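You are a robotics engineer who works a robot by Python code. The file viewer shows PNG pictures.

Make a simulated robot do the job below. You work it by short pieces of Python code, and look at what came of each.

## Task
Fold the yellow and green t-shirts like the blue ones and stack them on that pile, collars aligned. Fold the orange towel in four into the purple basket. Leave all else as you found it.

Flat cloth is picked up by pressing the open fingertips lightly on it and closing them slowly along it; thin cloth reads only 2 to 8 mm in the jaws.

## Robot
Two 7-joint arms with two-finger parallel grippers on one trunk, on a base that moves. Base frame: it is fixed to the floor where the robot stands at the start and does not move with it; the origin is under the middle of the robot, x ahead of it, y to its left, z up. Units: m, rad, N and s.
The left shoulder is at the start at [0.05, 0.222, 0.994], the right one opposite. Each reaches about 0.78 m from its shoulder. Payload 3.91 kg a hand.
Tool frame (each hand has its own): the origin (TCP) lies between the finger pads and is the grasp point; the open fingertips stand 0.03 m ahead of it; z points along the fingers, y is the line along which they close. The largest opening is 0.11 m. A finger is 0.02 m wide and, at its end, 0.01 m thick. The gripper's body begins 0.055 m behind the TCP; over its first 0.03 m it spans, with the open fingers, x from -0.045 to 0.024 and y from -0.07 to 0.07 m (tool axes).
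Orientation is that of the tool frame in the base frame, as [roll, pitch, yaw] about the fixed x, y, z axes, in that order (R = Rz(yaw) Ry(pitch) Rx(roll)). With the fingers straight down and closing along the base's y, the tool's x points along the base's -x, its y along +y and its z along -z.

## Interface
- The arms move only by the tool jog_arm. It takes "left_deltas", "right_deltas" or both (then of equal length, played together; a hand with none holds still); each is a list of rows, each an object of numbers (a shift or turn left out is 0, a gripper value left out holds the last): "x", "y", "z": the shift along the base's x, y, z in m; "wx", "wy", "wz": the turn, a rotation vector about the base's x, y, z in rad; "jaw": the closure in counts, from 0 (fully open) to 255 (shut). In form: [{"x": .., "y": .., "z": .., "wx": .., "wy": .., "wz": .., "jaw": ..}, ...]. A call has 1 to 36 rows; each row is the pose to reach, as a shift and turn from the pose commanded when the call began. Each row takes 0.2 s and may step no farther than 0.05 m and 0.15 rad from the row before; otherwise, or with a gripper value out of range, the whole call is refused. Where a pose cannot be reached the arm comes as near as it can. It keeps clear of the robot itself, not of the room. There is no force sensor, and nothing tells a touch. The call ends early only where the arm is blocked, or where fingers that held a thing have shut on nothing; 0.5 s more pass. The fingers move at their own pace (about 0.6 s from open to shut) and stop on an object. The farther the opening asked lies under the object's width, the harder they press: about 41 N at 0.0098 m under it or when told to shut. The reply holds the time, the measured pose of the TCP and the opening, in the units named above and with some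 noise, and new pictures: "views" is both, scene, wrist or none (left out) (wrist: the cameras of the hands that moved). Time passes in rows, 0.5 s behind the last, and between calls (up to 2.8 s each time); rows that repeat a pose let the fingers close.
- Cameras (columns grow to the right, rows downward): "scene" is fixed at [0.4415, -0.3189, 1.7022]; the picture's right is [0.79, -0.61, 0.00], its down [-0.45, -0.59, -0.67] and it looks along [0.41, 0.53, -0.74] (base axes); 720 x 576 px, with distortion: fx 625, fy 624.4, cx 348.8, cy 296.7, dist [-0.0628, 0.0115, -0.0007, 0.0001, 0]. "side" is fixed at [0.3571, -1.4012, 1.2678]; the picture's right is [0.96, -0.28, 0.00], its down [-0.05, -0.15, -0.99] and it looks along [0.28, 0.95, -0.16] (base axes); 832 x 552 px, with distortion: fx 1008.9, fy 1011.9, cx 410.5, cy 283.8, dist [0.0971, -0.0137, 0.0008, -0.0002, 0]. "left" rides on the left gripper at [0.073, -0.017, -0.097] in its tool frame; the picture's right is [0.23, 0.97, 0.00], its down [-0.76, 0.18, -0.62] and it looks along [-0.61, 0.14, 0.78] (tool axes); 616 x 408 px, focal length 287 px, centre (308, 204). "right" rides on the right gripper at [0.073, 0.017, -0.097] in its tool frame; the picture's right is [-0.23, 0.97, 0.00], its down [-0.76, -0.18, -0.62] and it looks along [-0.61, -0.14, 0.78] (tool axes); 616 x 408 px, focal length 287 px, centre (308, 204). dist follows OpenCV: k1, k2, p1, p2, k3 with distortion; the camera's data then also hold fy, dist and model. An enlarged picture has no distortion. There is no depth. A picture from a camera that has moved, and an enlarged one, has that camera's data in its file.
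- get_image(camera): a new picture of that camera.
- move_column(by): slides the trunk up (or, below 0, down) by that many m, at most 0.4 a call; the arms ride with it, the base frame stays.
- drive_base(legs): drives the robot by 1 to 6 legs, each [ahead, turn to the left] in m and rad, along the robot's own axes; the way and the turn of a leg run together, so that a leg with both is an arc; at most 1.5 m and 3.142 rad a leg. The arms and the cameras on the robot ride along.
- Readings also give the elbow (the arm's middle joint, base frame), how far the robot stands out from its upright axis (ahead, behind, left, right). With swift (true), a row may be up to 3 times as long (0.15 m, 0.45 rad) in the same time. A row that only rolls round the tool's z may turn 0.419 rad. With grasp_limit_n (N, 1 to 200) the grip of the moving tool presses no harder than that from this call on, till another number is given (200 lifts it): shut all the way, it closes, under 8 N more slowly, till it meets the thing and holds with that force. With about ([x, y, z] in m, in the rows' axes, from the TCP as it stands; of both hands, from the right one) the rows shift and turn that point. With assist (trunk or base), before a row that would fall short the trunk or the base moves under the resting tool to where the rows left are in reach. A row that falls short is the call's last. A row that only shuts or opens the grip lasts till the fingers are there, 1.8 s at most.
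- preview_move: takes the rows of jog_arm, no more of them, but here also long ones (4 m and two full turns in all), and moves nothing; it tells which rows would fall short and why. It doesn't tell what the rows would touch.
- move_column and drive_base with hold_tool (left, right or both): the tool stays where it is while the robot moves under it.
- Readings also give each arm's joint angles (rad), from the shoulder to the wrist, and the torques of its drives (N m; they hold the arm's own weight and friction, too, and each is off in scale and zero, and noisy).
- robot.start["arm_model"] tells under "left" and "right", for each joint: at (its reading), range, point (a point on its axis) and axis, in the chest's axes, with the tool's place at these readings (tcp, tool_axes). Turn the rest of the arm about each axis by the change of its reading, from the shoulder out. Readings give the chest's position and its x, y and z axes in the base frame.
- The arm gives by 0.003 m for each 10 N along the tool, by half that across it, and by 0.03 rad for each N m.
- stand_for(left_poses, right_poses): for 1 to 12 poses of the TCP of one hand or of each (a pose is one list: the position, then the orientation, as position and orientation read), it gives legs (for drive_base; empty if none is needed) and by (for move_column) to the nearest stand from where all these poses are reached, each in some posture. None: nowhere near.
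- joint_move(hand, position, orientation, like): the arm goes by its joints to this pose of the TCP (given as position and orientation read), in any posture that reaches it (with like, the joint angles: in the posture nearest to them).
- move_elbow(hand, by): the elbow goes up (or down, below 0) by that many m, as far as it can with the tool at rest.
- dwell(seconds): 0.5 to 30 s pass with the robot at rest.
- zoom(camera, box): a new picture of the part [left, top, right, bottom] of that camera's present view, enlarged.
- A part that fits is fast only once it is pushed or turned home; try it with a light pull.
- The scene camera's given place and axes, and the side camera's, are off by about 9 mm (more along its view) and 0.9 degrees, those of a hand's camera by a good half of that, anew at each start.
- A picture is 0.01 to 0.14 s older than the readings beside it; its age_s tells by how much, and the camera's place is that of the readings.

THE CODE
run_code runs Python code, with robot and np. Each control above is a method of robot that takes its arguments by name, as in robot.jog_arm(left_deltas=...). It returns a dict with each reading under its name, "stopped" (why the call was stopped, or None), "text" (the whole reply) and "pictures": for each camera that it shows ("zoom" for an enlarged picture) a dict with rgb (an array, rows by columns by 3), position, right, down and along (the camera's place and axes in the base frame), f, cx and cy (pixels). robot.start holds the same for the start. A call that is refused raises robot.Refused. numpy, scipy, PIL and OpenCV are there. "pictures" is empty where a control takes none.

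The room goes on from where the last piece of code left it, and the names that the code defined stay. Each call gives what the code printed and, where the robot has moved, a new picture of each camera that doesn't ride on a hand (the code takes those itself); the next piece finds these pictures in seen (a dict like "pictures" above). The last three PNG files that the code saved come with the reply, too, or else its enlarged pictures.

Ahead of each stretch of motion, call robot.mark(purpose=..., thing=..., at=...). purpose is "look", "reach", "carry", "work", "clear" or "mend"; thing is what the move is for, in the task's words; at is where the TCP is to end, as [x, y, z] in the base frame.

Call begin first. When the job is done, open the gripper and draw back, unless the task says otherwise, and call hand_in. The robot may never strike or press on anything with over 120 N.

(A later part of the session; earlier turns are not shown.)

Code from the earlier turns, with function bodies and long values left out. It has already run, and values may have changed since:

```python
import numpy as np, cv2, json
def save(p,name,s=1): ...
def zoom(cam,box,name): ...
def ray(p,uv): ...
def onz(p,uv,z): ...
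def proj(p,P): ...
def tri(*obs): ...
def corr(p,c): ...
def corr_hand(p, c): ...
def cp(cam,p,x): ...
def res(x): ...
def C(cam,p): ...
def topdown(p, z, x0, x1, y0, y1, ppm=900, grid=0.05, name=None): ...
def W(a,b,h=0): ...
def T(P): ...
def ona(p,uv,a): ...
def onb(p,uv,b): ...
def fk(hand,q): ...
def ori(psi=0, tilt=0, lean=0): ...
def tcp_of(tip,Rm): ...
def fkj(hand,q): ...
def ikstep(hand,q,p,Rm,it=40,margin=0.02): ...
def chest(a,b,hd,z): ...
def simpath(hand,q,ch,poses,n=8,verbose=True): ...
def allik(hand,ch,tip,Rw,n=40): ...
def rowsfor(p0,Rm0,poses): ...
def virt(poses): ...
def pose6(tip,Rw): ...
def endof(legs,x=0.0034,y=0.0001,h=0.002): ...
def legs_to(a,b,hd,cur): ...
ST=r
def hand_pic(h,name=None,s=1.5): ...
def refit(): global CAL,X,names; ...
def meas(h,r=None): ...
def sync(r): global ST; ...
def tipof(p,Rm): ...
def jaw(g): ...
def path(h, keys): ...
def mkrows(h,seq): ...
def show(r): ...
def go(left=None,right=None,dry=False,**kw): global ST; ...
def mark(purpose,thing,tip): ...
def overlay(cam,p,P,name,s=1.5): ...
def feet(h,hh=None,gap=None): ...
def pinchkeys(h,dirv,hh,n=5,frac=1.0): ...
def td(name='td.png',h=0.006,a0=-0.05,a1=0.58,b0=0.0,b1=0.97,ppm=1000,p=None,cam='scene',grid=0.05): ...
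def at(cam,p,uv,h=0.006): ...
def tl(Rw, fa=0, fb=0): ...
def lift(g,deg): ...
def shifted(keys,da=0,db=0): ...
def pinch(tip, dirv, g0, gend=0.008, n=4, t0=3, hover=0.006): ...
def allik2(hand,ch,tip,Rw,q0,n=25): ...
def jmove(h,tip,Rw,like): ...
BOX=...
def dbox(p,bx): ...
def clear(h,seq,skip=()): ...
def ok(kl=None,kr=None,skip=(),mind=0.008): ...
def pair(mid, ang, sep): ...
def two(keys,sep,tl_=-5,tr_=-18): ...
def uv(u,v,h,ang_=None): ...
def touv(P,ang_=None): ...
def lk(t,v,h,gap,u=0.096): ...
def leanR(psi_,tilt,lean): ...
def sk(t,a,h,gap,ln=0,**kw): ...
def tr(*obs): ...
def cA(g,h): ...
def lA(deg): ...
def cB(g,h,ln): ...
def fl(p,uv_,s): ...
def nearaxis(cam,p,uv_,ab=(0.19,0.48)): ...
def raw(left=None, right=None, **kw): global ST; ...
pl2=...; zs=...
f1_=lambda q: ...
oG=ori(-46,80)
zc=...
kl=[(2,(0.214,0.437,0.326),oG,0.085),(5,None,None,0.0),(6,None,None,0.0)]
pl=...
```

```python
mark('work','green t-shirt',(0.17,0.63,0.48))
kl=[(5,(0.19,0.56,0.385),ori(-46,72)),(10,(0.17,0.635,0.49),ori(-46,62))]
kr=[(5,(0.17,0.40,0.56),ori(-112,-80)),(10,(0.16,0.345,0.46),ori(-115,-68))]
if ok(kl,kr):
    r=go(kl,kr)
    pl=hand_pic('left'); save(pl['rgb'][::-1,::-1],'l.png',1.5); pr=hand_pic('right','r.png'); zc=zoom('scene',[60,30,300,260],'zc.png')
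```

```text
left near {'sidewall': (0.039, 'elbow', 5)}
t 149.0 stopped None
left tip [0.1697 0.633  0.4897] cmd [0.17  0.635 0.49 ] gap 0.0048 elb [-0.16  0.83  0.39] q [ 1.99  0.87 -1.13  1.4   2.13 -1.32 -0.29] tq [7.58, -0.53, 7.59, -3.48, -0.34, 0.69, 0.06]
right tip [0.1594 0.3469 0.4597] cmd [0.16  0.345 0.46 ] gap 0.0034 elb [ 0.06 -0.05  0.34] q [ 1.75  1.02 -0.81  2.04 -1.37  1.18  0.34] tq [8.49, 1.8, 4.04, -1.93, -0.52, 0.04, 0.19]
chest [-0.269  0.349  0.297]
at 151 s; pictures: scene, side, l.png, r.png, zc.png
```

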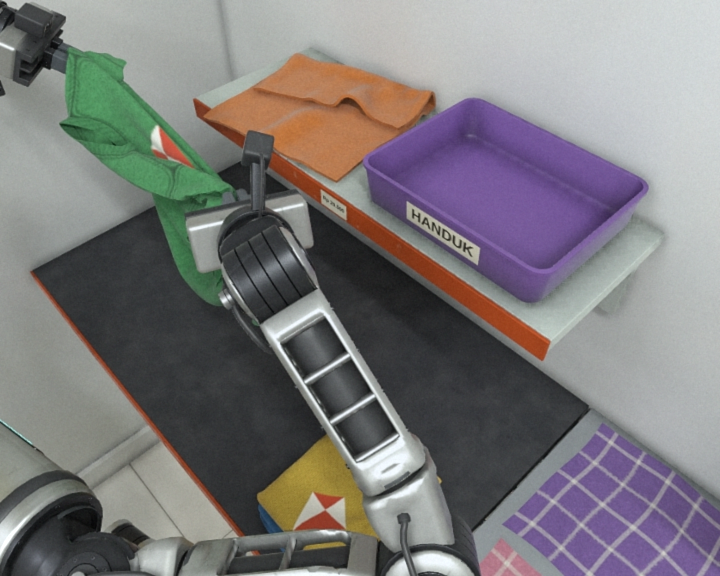

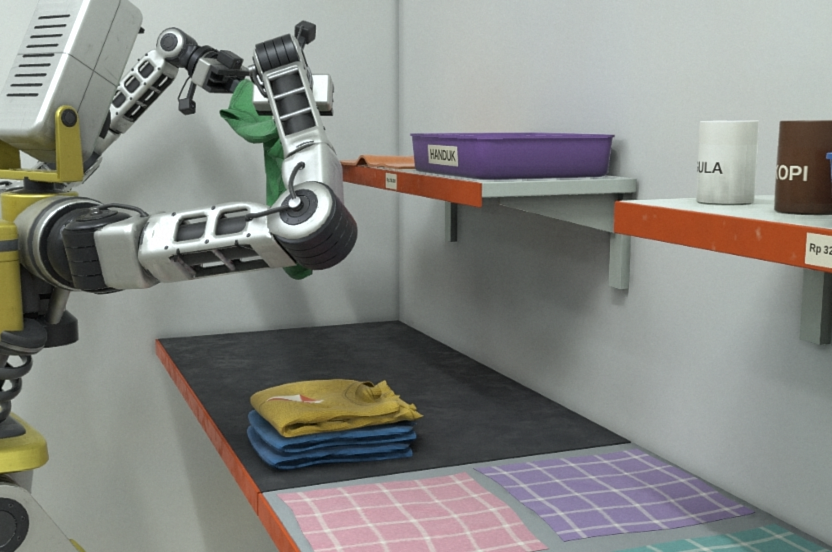

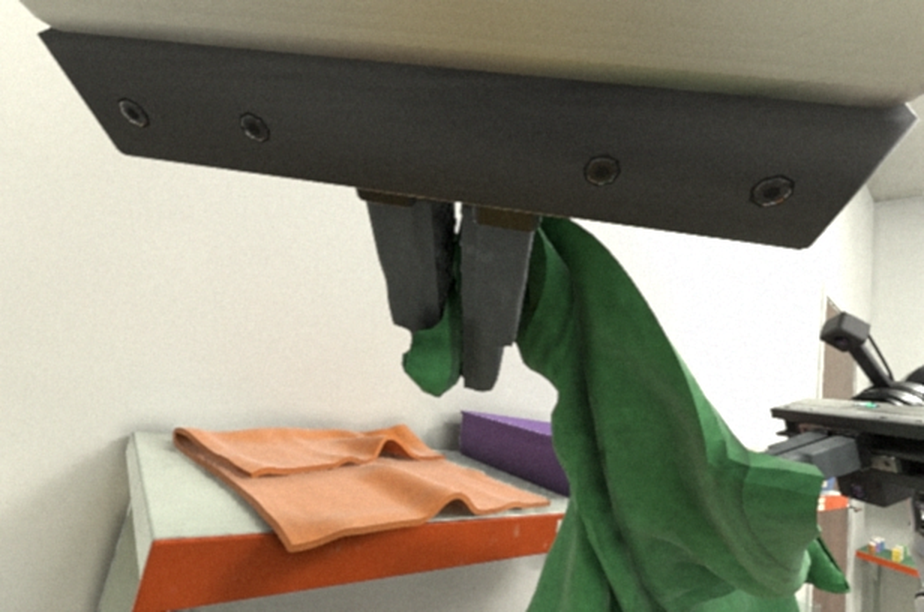

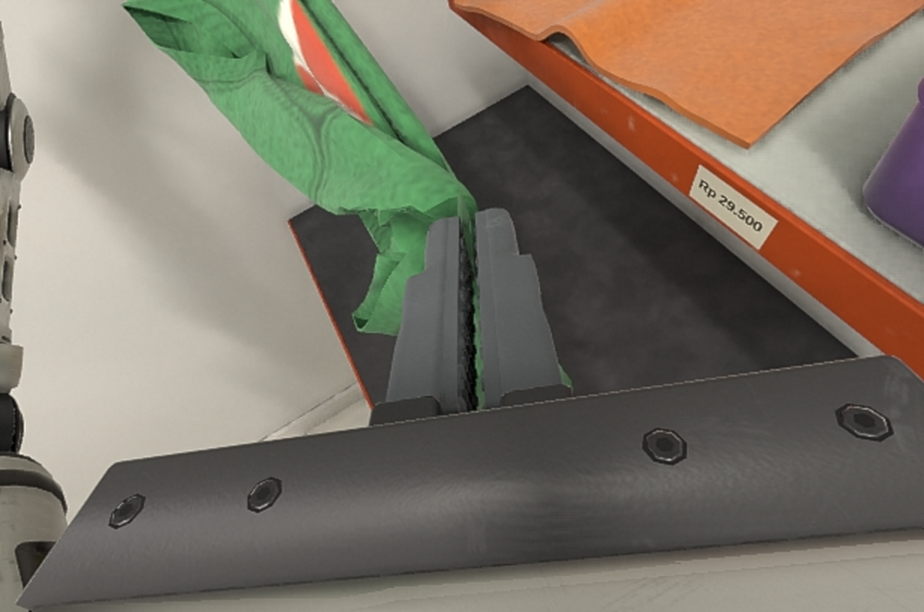

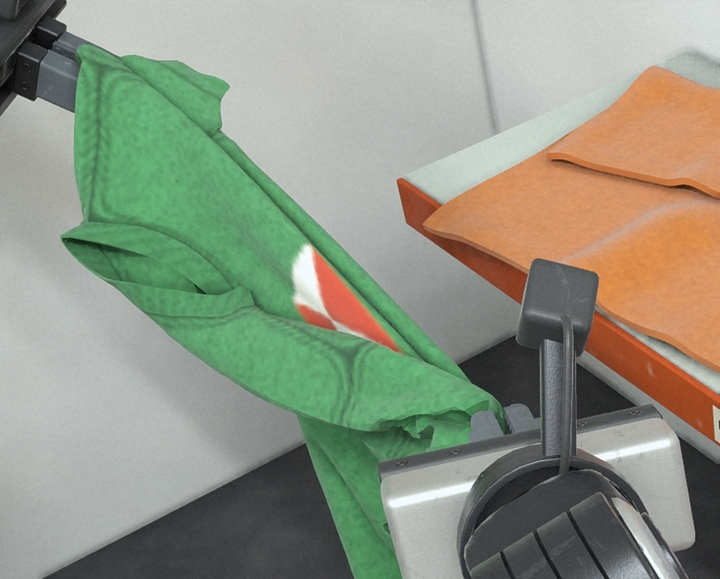

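```python
kl=[(2,(0.17,0.62,0.495)),(5,(0.17,0.60,0.54)),(12,(0.17,0.53,0.63),ori(-40,66))]
kr=[(2,(0.16,0.352,0.452),None,0.05),(5,(0.13,0.30,0.43),ori(-115,-60),0.06),(12,(0.05,0.26,0.24),ori(-120,-55),0.06)]
if ok(kl,kr):
    r=go(kl,kr)
    pr=hand_pic('right','r.png'); zc=zoom('scene',[20,0,340,340],'zc.png'); zs=zoom('side',[180,0,400,400],'z.png')
```

```text
right hand would fall short: row 10, 11, 12 (row 10: joint 4 at its end (1 is at the shoulder); short by 0.012 m and 0.0 rad; the last pose is in reach with the trunk moved by -0.15 m; with assist the robot looks for a place from which the rows are in reach)
at 151 s; pictures: scene, side
```

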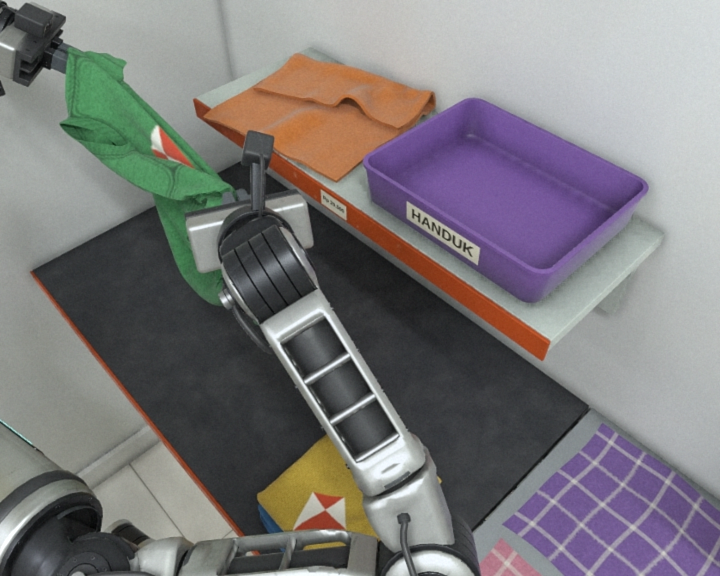

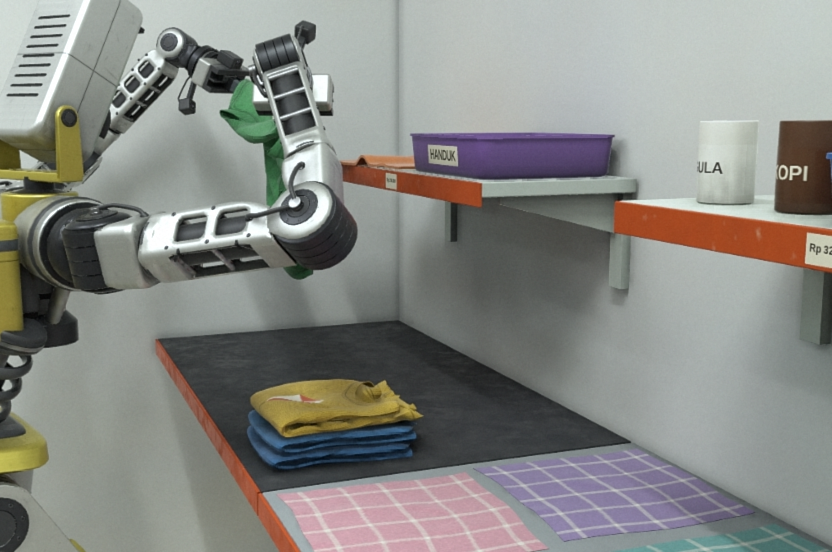

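```python
kr=[(2,(0.16,0.352,0.452),None,0.05),(5,(0.14,0.30,0.43),ori(-110,-62),0.06),(12,(0.105,0.27,0.28),ori(-104,-62),0.06)]
if ok(kl,kr):
    r=go(kl,kr)
    pr=hand_pic('right','r.png'); zc=zoom('scene',[20,0,340,340],'zc.png'); zs=zoom('side',[180,0,400,400],'z.png')
```

```text
t 154.5 stopped None
left tip [0.1702 0.5297 0.6299] cmd [0.17 0.53 0.63] gap 0.0044 elb [-0.13  0.75  0.48] q [ 2.31  0.5  -1.16  1.09  2.01 -1.34 -0.02] tq [6.79, -1.91, 5.07, -1.94, 0.0, 0.73, 0.05]
right tip [0.1049 0.2699 0.2806] cmd [0.105 0.27  0.28 ] gap 0.0595 elb [-0.11 -0.15  0.32] q [ 1.27  1.72 -0.91  2.42 -0.84  0.76 -0.46] tq [4.16, 2.56, 4.87, -0.52, 0.43, -0.8, 0.27]
chest [-0.269  0.349  0.298]
at 156 s; pictures: scene, side, r.png, zc.png, z.png
```

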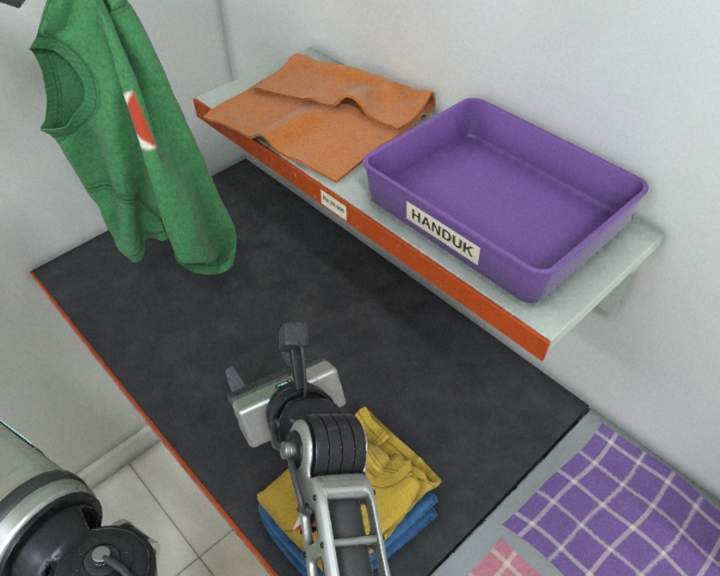

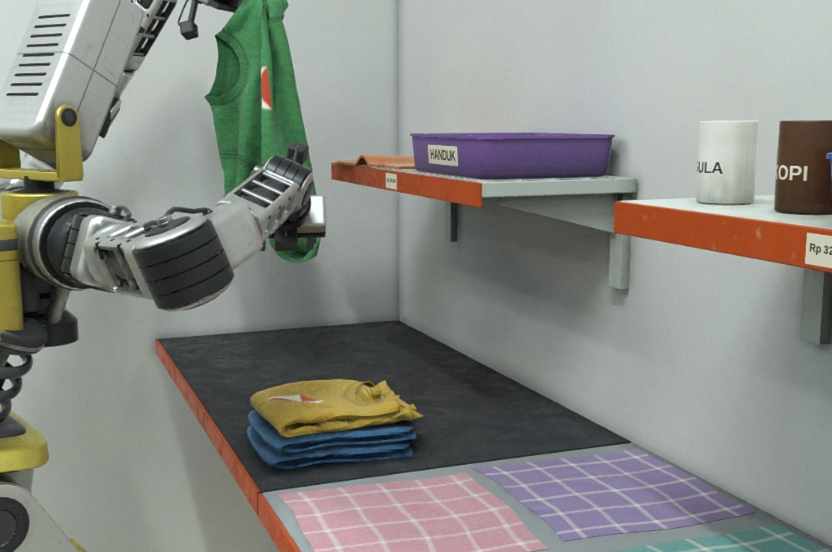

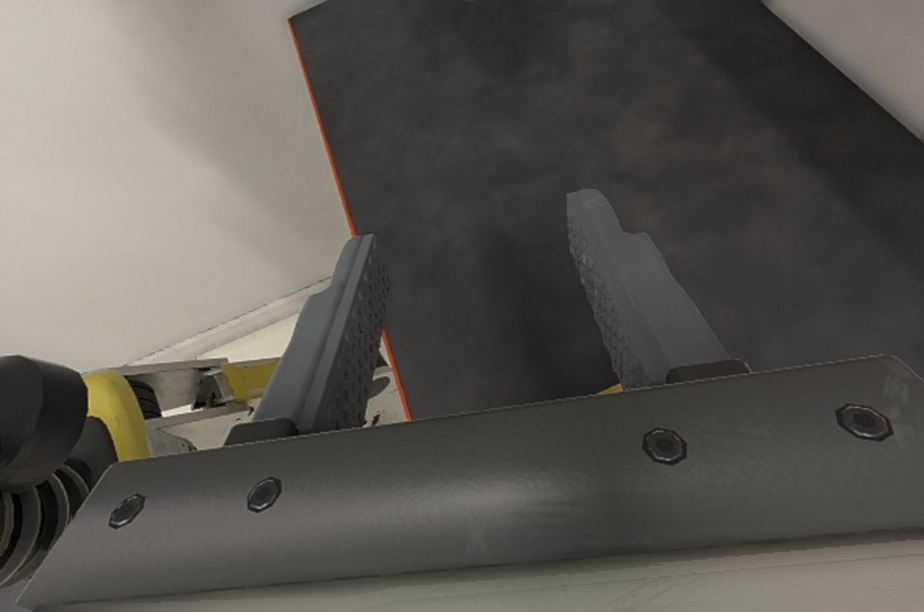

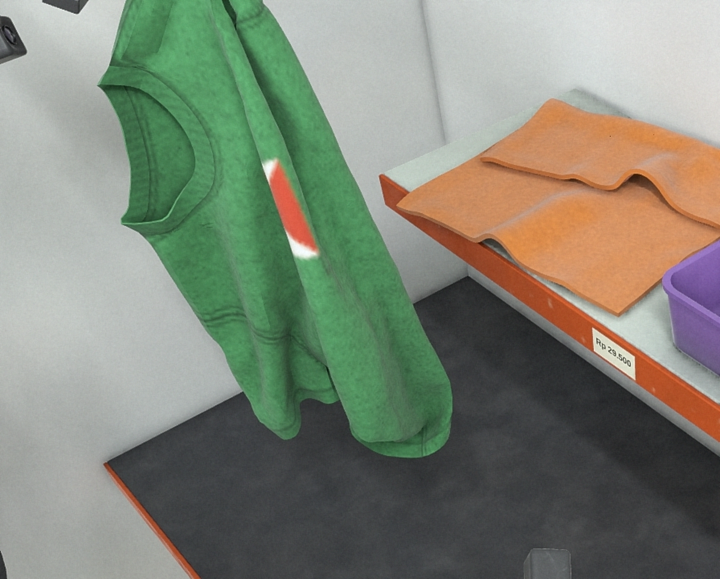

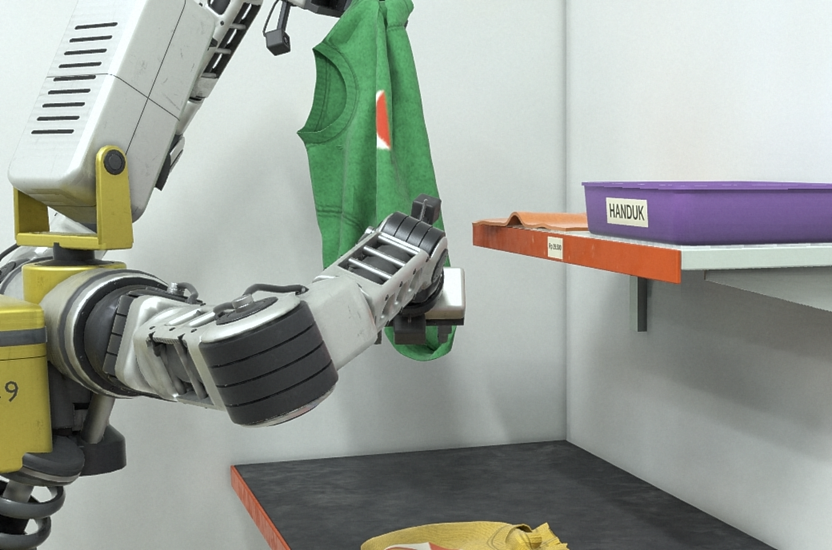

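```python
zc=zoom('scene',[25,20,245,285],'zc.png'); zs=zoom('side',[185,0,335,215],'z.png'); pl=hand_pic('left'); save(pl['rgb'][::-1,::-1],'l.png',1.5)
```

```text
at 157 s; pictures: zc.png, z.png, l.png
```

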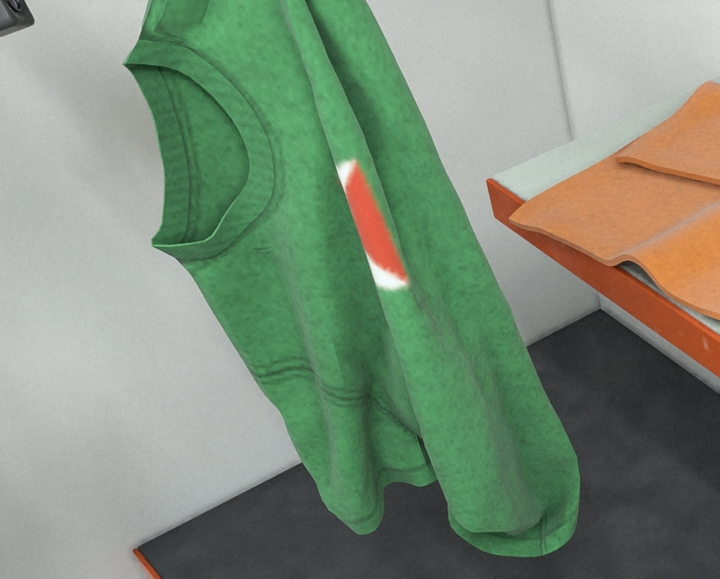

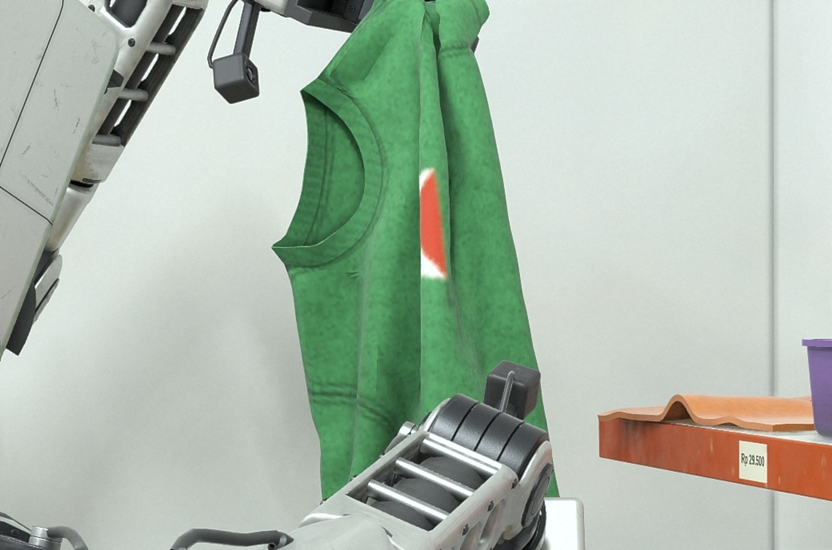

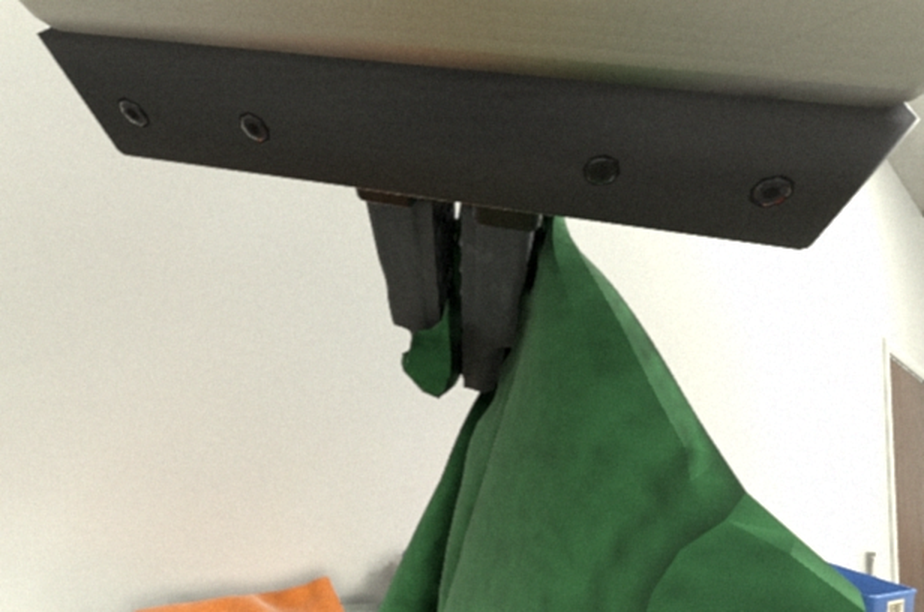

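```python
for nm,u,v in [('collarU',(123,64),(302,92)),('collarL',(152,243),(272,248)),('shR',(259,383),(308,392)),('slv',(290,432),(320,440))]:
    print(nm, tr(('scene',zc,u),('side',zs,v)))
```

```text
collarU (array([0.063, 0.549, 0.601]), [0.0005, 0.0005])
collarL (array([0.044, 0.567, 0.501]), [0.0001, 0.0001])
shR (array([0.062, 0.547, 0.406]), [0.0007, 0.0007])
slv (array([0.065, 0.534, 0.375]), [0.0004, 0.0004])
at 157 s; pictures: none, as the robot has not moved
```

```python
show(ST)
ps=robot.get_image(camera='scene')['pictures']['scene']; save(ps,'scene.png',1.5)
zs=zoom('side',[150,0,400,260],'zs.png')
pr=hand_pic('right','r.png')
```

```text
t 154.5 stopped None
left tip [0.1702 0.5297 0.6299] cmd [0.17 0.53 0.63] gap 0.0044 elb [-0.13  0.75  0.48] q [ 2.31  0.5  -1.16  1.09  2.01 -1.34 -0.02] tq [6.79, -1.91, 5.07, -1.94, 0.0, 0.73, 0.05]
right tip [0.1049 0.2699 0.2806] cmd [0.105 0.27  0.28 ] gap 0.0595 elb [-0.11 -0.15  0.32] q [ 1.27  1.72 -0.91  2.42 -0.84  0.76 -0.46] tq [4.16, 2.56, 4.87, -0.52, 0.43, -0.8, 0.27]
chest [-0.269  0.349  0.298]
at 157 s; pictures: scene.png, zs.png, r.png
```

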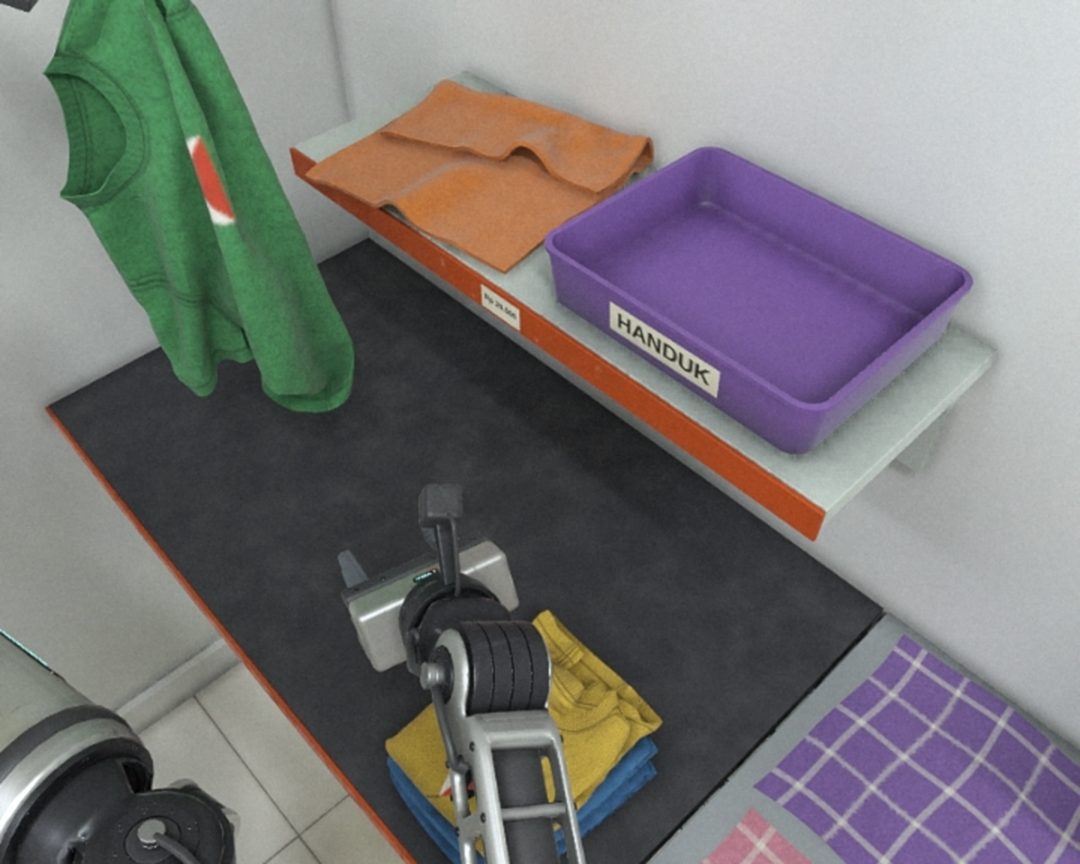

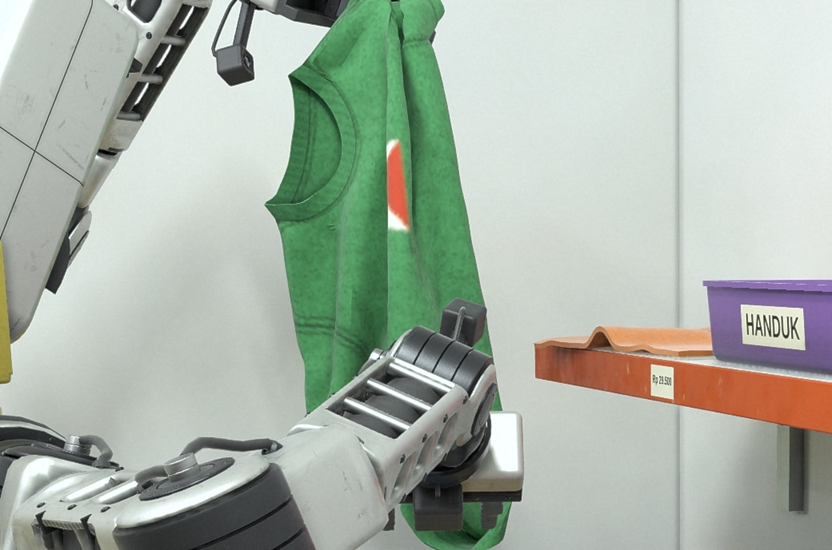

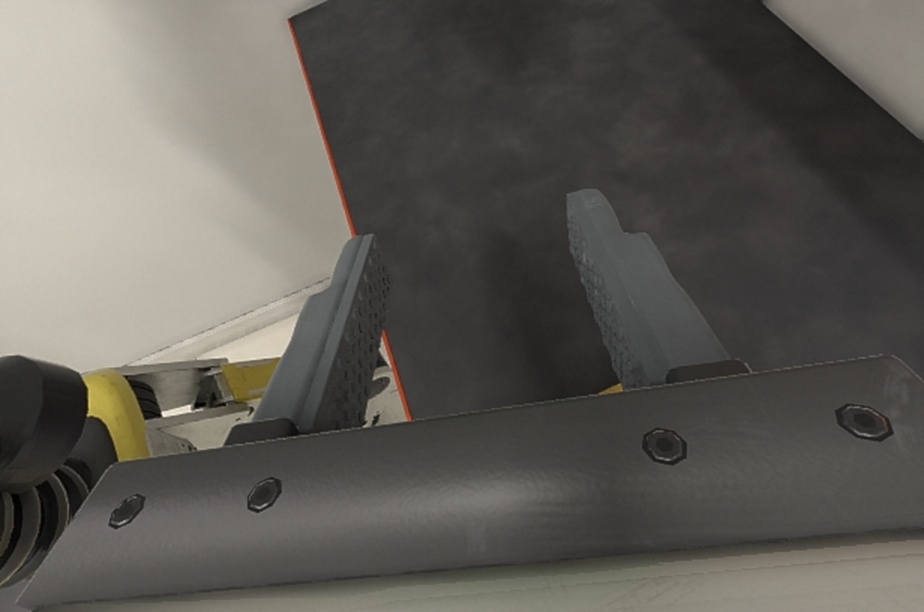

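```python
pl=hand_pic('left','l.png')
z1=zoom('side',[170,0,290,80],'z1.png')
psd=robot.get_image(camera='side')['pictures']['side']; save(psd,'side.png',1.5)
print(BOX)
```

```text
{'shelf': ((0.305, 0.012, 0.351), (0.56, 0.686, 0.384)), 'brL': ((0.33, 0.62, 0.3), (0.56, 0.66, 0.36)), 'brLw': ((0.525, 0.62, 0.22), (0.56, 0.66, 0.36)), 'brR': ((0.33, 0.015, 0.3), (0.56, 0.055, 0.36)), 'basket': ((0.32, 0.04, 0.38), (0.55, 0.36, 0.455)), 'back': ((0.552, -2, -1), (1, 2, 2)), 'sidewall': ((-2, 0.968, -1), (1, 2, 2)), 'shelf2': ((0.305, -1.2, 0.351), (0.56, -0.28, 0.5))}
at 157 s; pictures: l.png, z1.png, side.png
```

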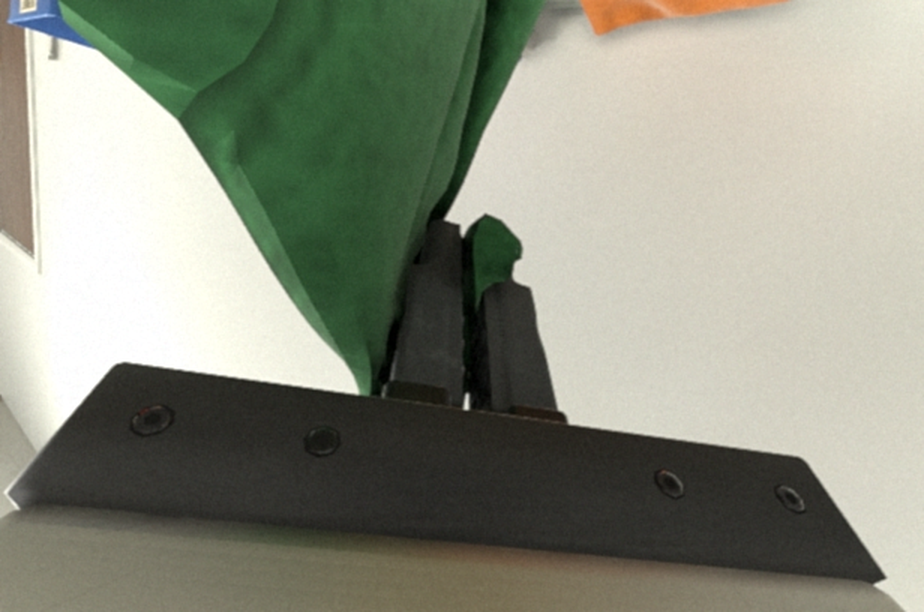

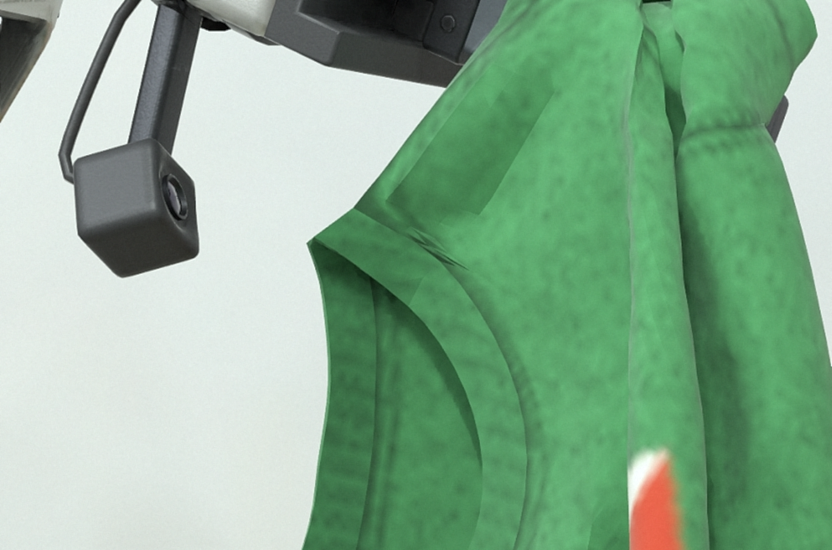

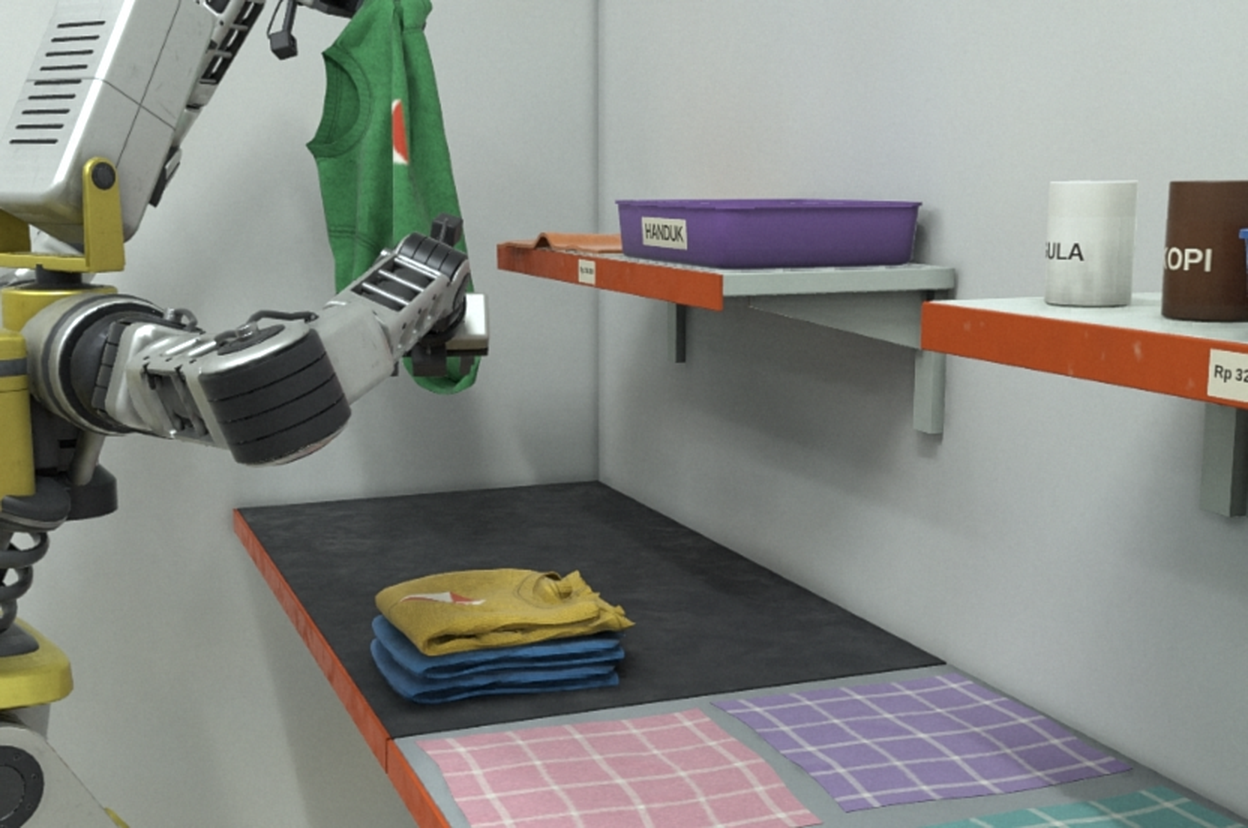

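```python
c0=(np.array(ST['chest position']),np.array(ST['chest axes']).T)
qL=np.array(ST['left_joint angles']); qR=np.array(ST['right_joint angles'])
def rz(v,d):
    c,s=np.cos(np.radians(d)),np.sin(np.radians(d)); return np.array([c*v[0]-s*v[1],s*v[0]+c*v[1],v[2]])
off=np.array([-0.105,0.005,-0.27])
for dl,tipL,hd in [(45,(0.19,0.62,0.55),68),(60,(0.18,0.64,0.55),75)]:
    tg=np.array(tipL)+rz(off,dl); d=rz([1,0,0],hd)
    print('delta',dl,'target',tg.round(3))
    simpath('left',qL,c0,[(tipL,ori(-40+dl,66)),((0.12,0.63,0.52),ori(-45,35)),((0.06,0.63,0.47),ori(-90,0)),((-0.01,0.63,0.40),ori(-90,0)),((-0.01,0.63,0.2),ori(-90,0)),((0.2,0.63,0.15),tl(ori(-90,0),20))])
    simpath('right',qR,c0,[(tg-0.06*d,ori(hd-180,-80)),(tg+0.025*d,ori(hd-180,-80)),((0.10,0.40,0.38),ori(-100,-50)),((0.06,0.27,0.47),ori(-90,-20)),((-0.01,0.27,0.40),ori(-90,-20)),((-0.01,0.27,0.2),ori(-90,-20)),((0.2,0.27,0.15),tl(ori(-90,-10),20))])
print(robot.start['arm_model']['right'].keys() if isinstance(robot.start['arm_model']['right'],dict) else robot.start['arm_model']['right'])
```

```text
delta 45 target [0.112 0.549 0.28 ]
l [0.19 0.62 0.55] err 0.000 q [ 2.44  0.68 -1.51  1.61  1.45 -1.33  0.84] elb [-0.17  0.78  0.48] maxb 0.78 wr [-0.01  0.6   0.64]
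l [0.12 0.63 0.52] err 0.000 q [ 2.33  0.61 -1.34  1.05  2.13 -1.85 -0.26] elb [-0.14  0.77  0.48] maxb 0.79 wr [0.03 0.72 0.7 ]
l [0.06 0.63 0.47] err 0.000 q [ 2.78  0.34 -2.32  1.09  2.61 -1.98 -1.31] elb [-0.19  0.69  0.56] maxb 0.77 wr [0.06 0.63 0.69]
l [-0.01  0.63  0.4 ] err 0.000 q [ 2.93  0.63 -2.28  1.67  2.56 -1.8  -1.08] elb [-0.26  0.75  0.54] maxb 0.75 wr [-0.01  0.63  0.62]
l [-0.01  0.63  0.2 ] err 0.000 q [ 2.76  0.76 -2.48  2.21  2.25 -1.25 -0.89] elb [-0.24  0.79  0.5 ] maxb 0.79 wr [-0.01  0.63  0.42]
l [0.2  0.63 0.15] err 0.000 q [ 2.33  0.47 -2.44  1.72  2.   -0.82 -0.91] elb [-0.11  0.75  0.47] maxb 0.79 wr [0.12 0.63 0.36]
r [0.09 0.49 0.28] err 0.023 q [ 1.48  0.76 -1.39  2.49 -2.74  0.86  1.24] elb [0.11 0.02 0.28] maxb 0.02 wr [0.01 0.29 0.32]
r [0.12 0.57 0.28] err 0.000 q [ 1.49  0.49 -1.42  2.19 -2.76  0.83  1.22] elb [0.13 0.1  0.28] maxb 0.10 wr [0.04 0.37 0.32]
r [0.1  0.4  0.38] err 0.000 q [ 2.11  0.93 -1.34  2.07 -1.08  1.1   0.18] elb [ 0.05 -0.03  0.4 ] maxb 0.08 wr [0.07 0.23 0.52]
r [0.06 0.27 0.47] err 0.000 q [ 2.4   0.78 -1.28  1.57 -0.73  1.98 -0.06] elb [ 0.03 -0.    0.47] maxb -0.00 wr [0.06 0.19 0.68]
r [-0.01  0.27  0.4 ] err 0.000 q [ 2.39  0.94 -1.24  2.01 -0.62  1.77  0.14] elb [ 0.02 -0.04  0.44] maxb -0.01 wr [-0.01  0.19  0.61]
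r [-0.01  0.27  0.2 ] err 0.028 q [ 2.24  1.17 -1.67  2.49 -0.97  1.35  0.03] elb [ 0.01 -0.08  0.38] maxb -0.05 wr [0.02 0.2  0.42]
r [0.2  0.27 0.15] err 0.017 q [ 2.12  1.   -1.99  2.18 -1.63  1.22 -0.16] elb [ 0.05 -0.04  0.38] maxb -0.04 wr [0.13 0.23 0.35]
delta 60 target [0.123 0.552 0.28 ]
l [0.18 0.64 0.55] err 0.000 q [ 2.52  0.61 -1.61  1.61  1.36 -1.49  1.05] elb [-0.18  0.76  0.5 ] maxb 0.78 wr [-0.01  0.57  0.64]
l [0.12 0.63 0.52] err 0.000 q [ 2.34  0.61 -1.36  1.05  2.14 -1.84 -0.26] elb [-0.15  0.77  0.48] maxb 0.79 wr [0.03 0.72 0.7 ]
l [0.06 0.63 0.47] err 0.000 q [ 2.78  0.34 -2.31  1.09  2.6  -1.98 -1.3 ] elb [-0.19  0.69  0.56] maxb 0.77 wr [0.06 0.63 0.69]
l [-0.01  0.63  0.4 ] err 0.000 q [ 2.93  0.63 -2.28  1.67  2.56 -1.8  -1.08] elb [-0.26  0.75  0.54] maxb 0.75 wr [-0.01  0.63  0.62]
l [-0.01  0.63  0.2 ] err 0.000 q [ 2.76  0.76 -2.48  2.21  2.25 -1.25 -0.89] elb [-0.24  0.79  0.5 ] maxb 0.79 wr [-0.01  0.63  0.42]
l [0.2  0.63 0.15] err 0.000 q [ 2.33  0.47 -2.44  1.72  2.   -0.82 -0.91] elb [-0.11  0.75  0.47] maxb 0.79 wr [0.12 0.63 0.36]
r [0.11 0.49 0.28] err 0.000 q [ 1.15  0.76 -1.04  2.38 -2.39  0.73  0.72] elb [0.09 0.02 0.21] maxb 0.02 wr [0.05 0.28 0.32]
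r [0.13 0.58 0.28] err 0.000 q [ 1.21  0.46 -1.12  2.11 -2.48  0.76  0.7 ] elb [0.12 0.1  0.21] maxb 0.10 wr [0.07 0.37 0.32]
r [0.1  0.4  0.38] err 0.000 q [ 1.75  0.82 -0.9   2.07 -1.27  1.34  0.29] elb [0.09 0.   0.35] maxb 0.08 wr [0.07 0.23 0.52]
r [0.06 0.27 0.47] err 0.000 q [ 2.44  0.79 -1.34  1.57 -0.71  1.96 -0.08] elb [ 0.03 -0.01  0.47] maxb 0.02 wr [0.06 0.19 0.68]
r [-0.01  0.27  0.4 ] err 0.000 q [ 2.44  0.95 -1.3   2.01 -0.6   1.76  0.12] elb [ 0.01 -0.04  0.45] maxb -0.01 wr [-0.01  0.19  0.61]
r [-0.01  0.27  0.2 ] err 0.028 q [ 2.29  1.16 -1.73  2.49 -0.96  1.33  0.01] elb [ 0.01 -0.08  0.39] maxb -0.05 wr [0.02 0.2  0.42]
r [0.2  0.27 0.15] err 0.017 q [ 2.17  0.99 -2.05  2.18 -1.61  1.19 -0.16] elb [ 0.05 -0.04  0.39] maxb -0.04 wr [0.13 0.23 0.35]
dict_keys(['at', 'range', 'point', 'axis', 'slides', 'tcp', 'tool_axes'])
at 157 s; pictures: none, as the robot has not moved
```

```python
tipL=np.array([0.185,0.655,0.555]); tg=tipL+rz(off,55); print(tg)
kl=[(9,tipL,ori(15,66),None),(10,None,None,None)]
kr=[(2,(0.107,0.29,0.28),None,0.065),(10,(0.108,0.49,0.285),ori(-106,-80),0.075)]
if ok(kl,kr):
    mark('reach','green t-shirt',tg)
    r=go(kl,kr)
    pr=hand_pic('right','r.png')
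    zs=zoom('side',[170,40,370,260],'zs.png')
    zc=zoom('scene',[0,0,300,300],'zc.png')
```

```text
[0.12067871 0.57185692 0.285     ]
t 159.7 stopped None
left tip [0.1849 0.655  0.5557] cmd [0.185 0.655 0.555] gap 0.0044 elb [-0.18  0.78  0.49] q [ 2.48  0.67 -1.55  1.58  1.37 -1.44  0.92] tq [5.67, -2.91, 6.13, -3.91, -0.79, 0.48, 0.03]
right tip [0.1081 0.4898 0.2858] cmd [0.108 0.49  0.285] gap 0.0755 elb [0.09 0.02 0.22] q [ 1.17  0.76 -1.03  2.39 -2.38  0.75  0.74] tq [9.59, 1.41, 4.85, 1.38, -0.3, -0.74, 0.16]
chest [-0.269  0.349  0.297]
at 161 s; pictures: scene, side, r.png, zs.png, zc.png
```

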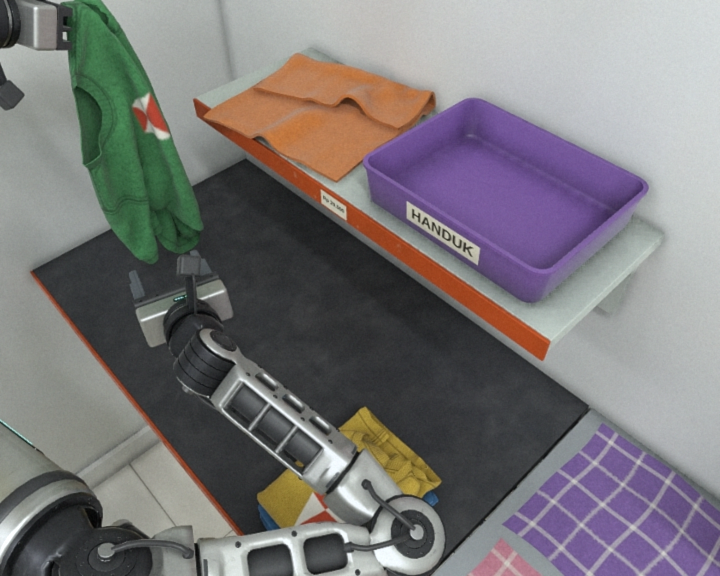

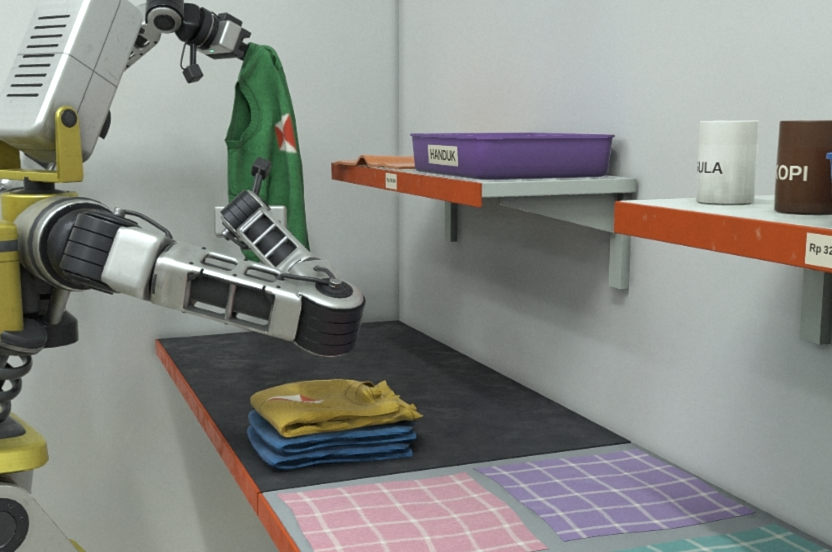

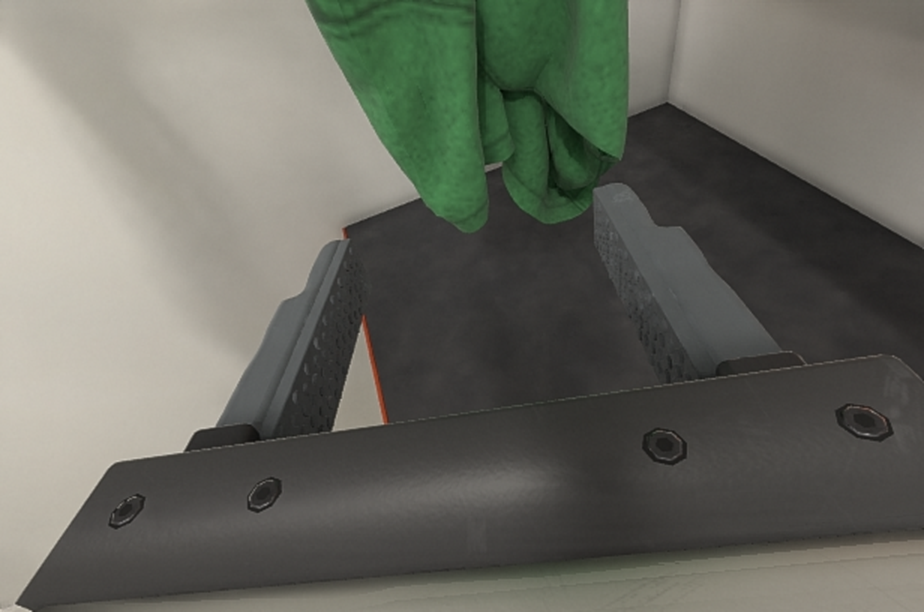

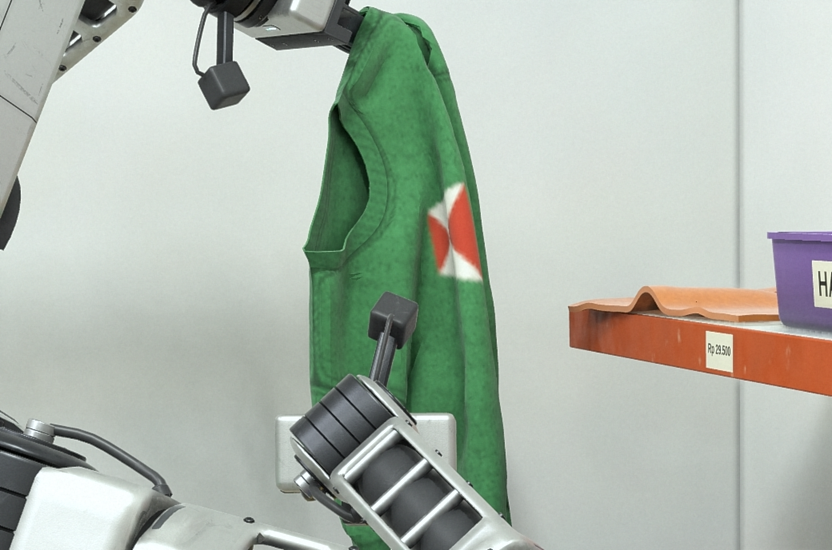

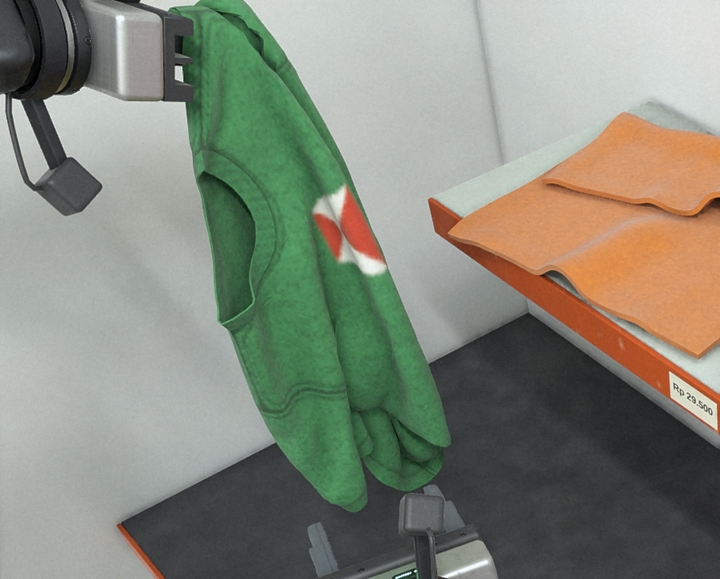

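```python
k=1/1.5
print('cuff',tr(('scene',zc,(352,511)),('right',pr,(470*k,232*k))))
print('seamR',tr(('scene',zc,(346,392)),('right',pr,(474*k,12*k))))
print('sh',tr(('scene',zc,(280,415)),('right',pr,(338*k,26*k))), tr(('scene',zc,(280,415)),('side',zs,(325,398))))
print('shL',tr(('scene',zc,(261,410)),('right',pr,(316*k,20*k))), tr(('scene',zc,(261,410)),('side',zs,(311,388))))
print('collarL',tr(('scene',zc,(220,322)),('side',zs,(304,250))))
print('hemc',tr(('scene',zc,(449,444)),('right',pr,(622*k,157*k))))
z1=zoom('scene',[80,130,220,280],'z1.png')
z2=zoom('right',[190,0,430,170],'z2.png')
```

```text
cuff (array([0.124, 0.587, 0.206]), [0.0, 0.0])
seamR (array([0.152, 0.589, 0.317]), [0.0003, 0.0003])
sh (array([0.095, 0.582, 0.332]), [0.0009, 0.0009]) (array([0.097, 0.593, 0.324]), [0.0017, 0.0017])
shL (array([0.087, 0.595, 0.333]), [0.0006, 0.0006]) (array([0.088, 0.599, 0.331]), [0.0009, 0.0009])
collarL (array([0.08 , 0.576, 0.428]), [0.0004, 0.0004])
hemc (array([0.224, 0.584, 0.221]), [0.0011, 0.0011])
at 161 s; pictures: z1.png, z2.png
```

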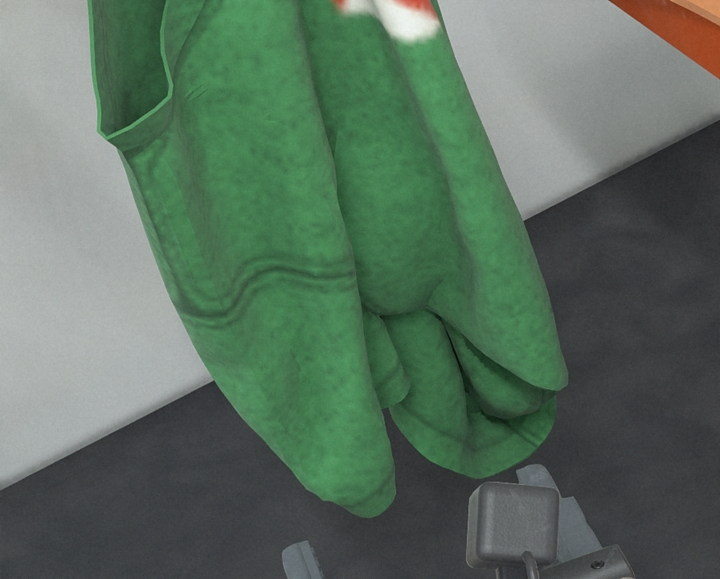

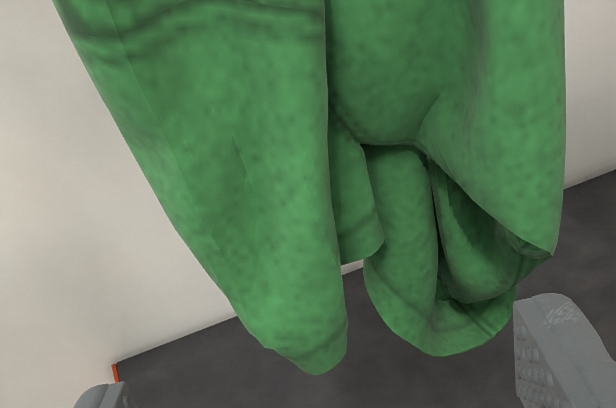

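```python
kl=[(7,(0.17,0.68,0.555),ori(55,66),None),(8,None,None,None)]
kr=[(8,(0.116,0.533,0.29),ori(-123,-82),0.065)]
if ok(kl,kr):
    mark('reach','green t-shirt',(0.15,0.59,0.285))
    r=go(kl,kr)
    pr=hand_pic('right','r.png')
    zs=zoom('side',[170,40,370,260],'zs.png')
    zc=zoom('scene',[40,80,240,290],'zc.png')
```

```text
t 163.3 stopped None
left tip [0.1698 0.6795 0.5551] cmd [0.17  0.68  0.555] gap 0.0044 elb [-0.14  0.7   0.53] q [ 2.54  0.33 -1.76  1.33  1.22 -1.88  1.32] tq [6.94, 0.2, 4.84, -4.58, -0.94, 0.24, 0.04]
right tip [0.1169 0.5321 0.2913] cmd [0.116 0.533 0.29 ] gap 0.0666 elb [0.12 0.11 0.23] q [ 1.28  0.45 -1.21  2.36 -2.86  1.21  1.14] tq [10.03, 0.47, 4.82, 1.74, -0.84, -0.35, 0.22]
chest [-0.269  0.349  0.297]
at 165 s; pictures: scene, side, r.png, zs.png, zc.png
```

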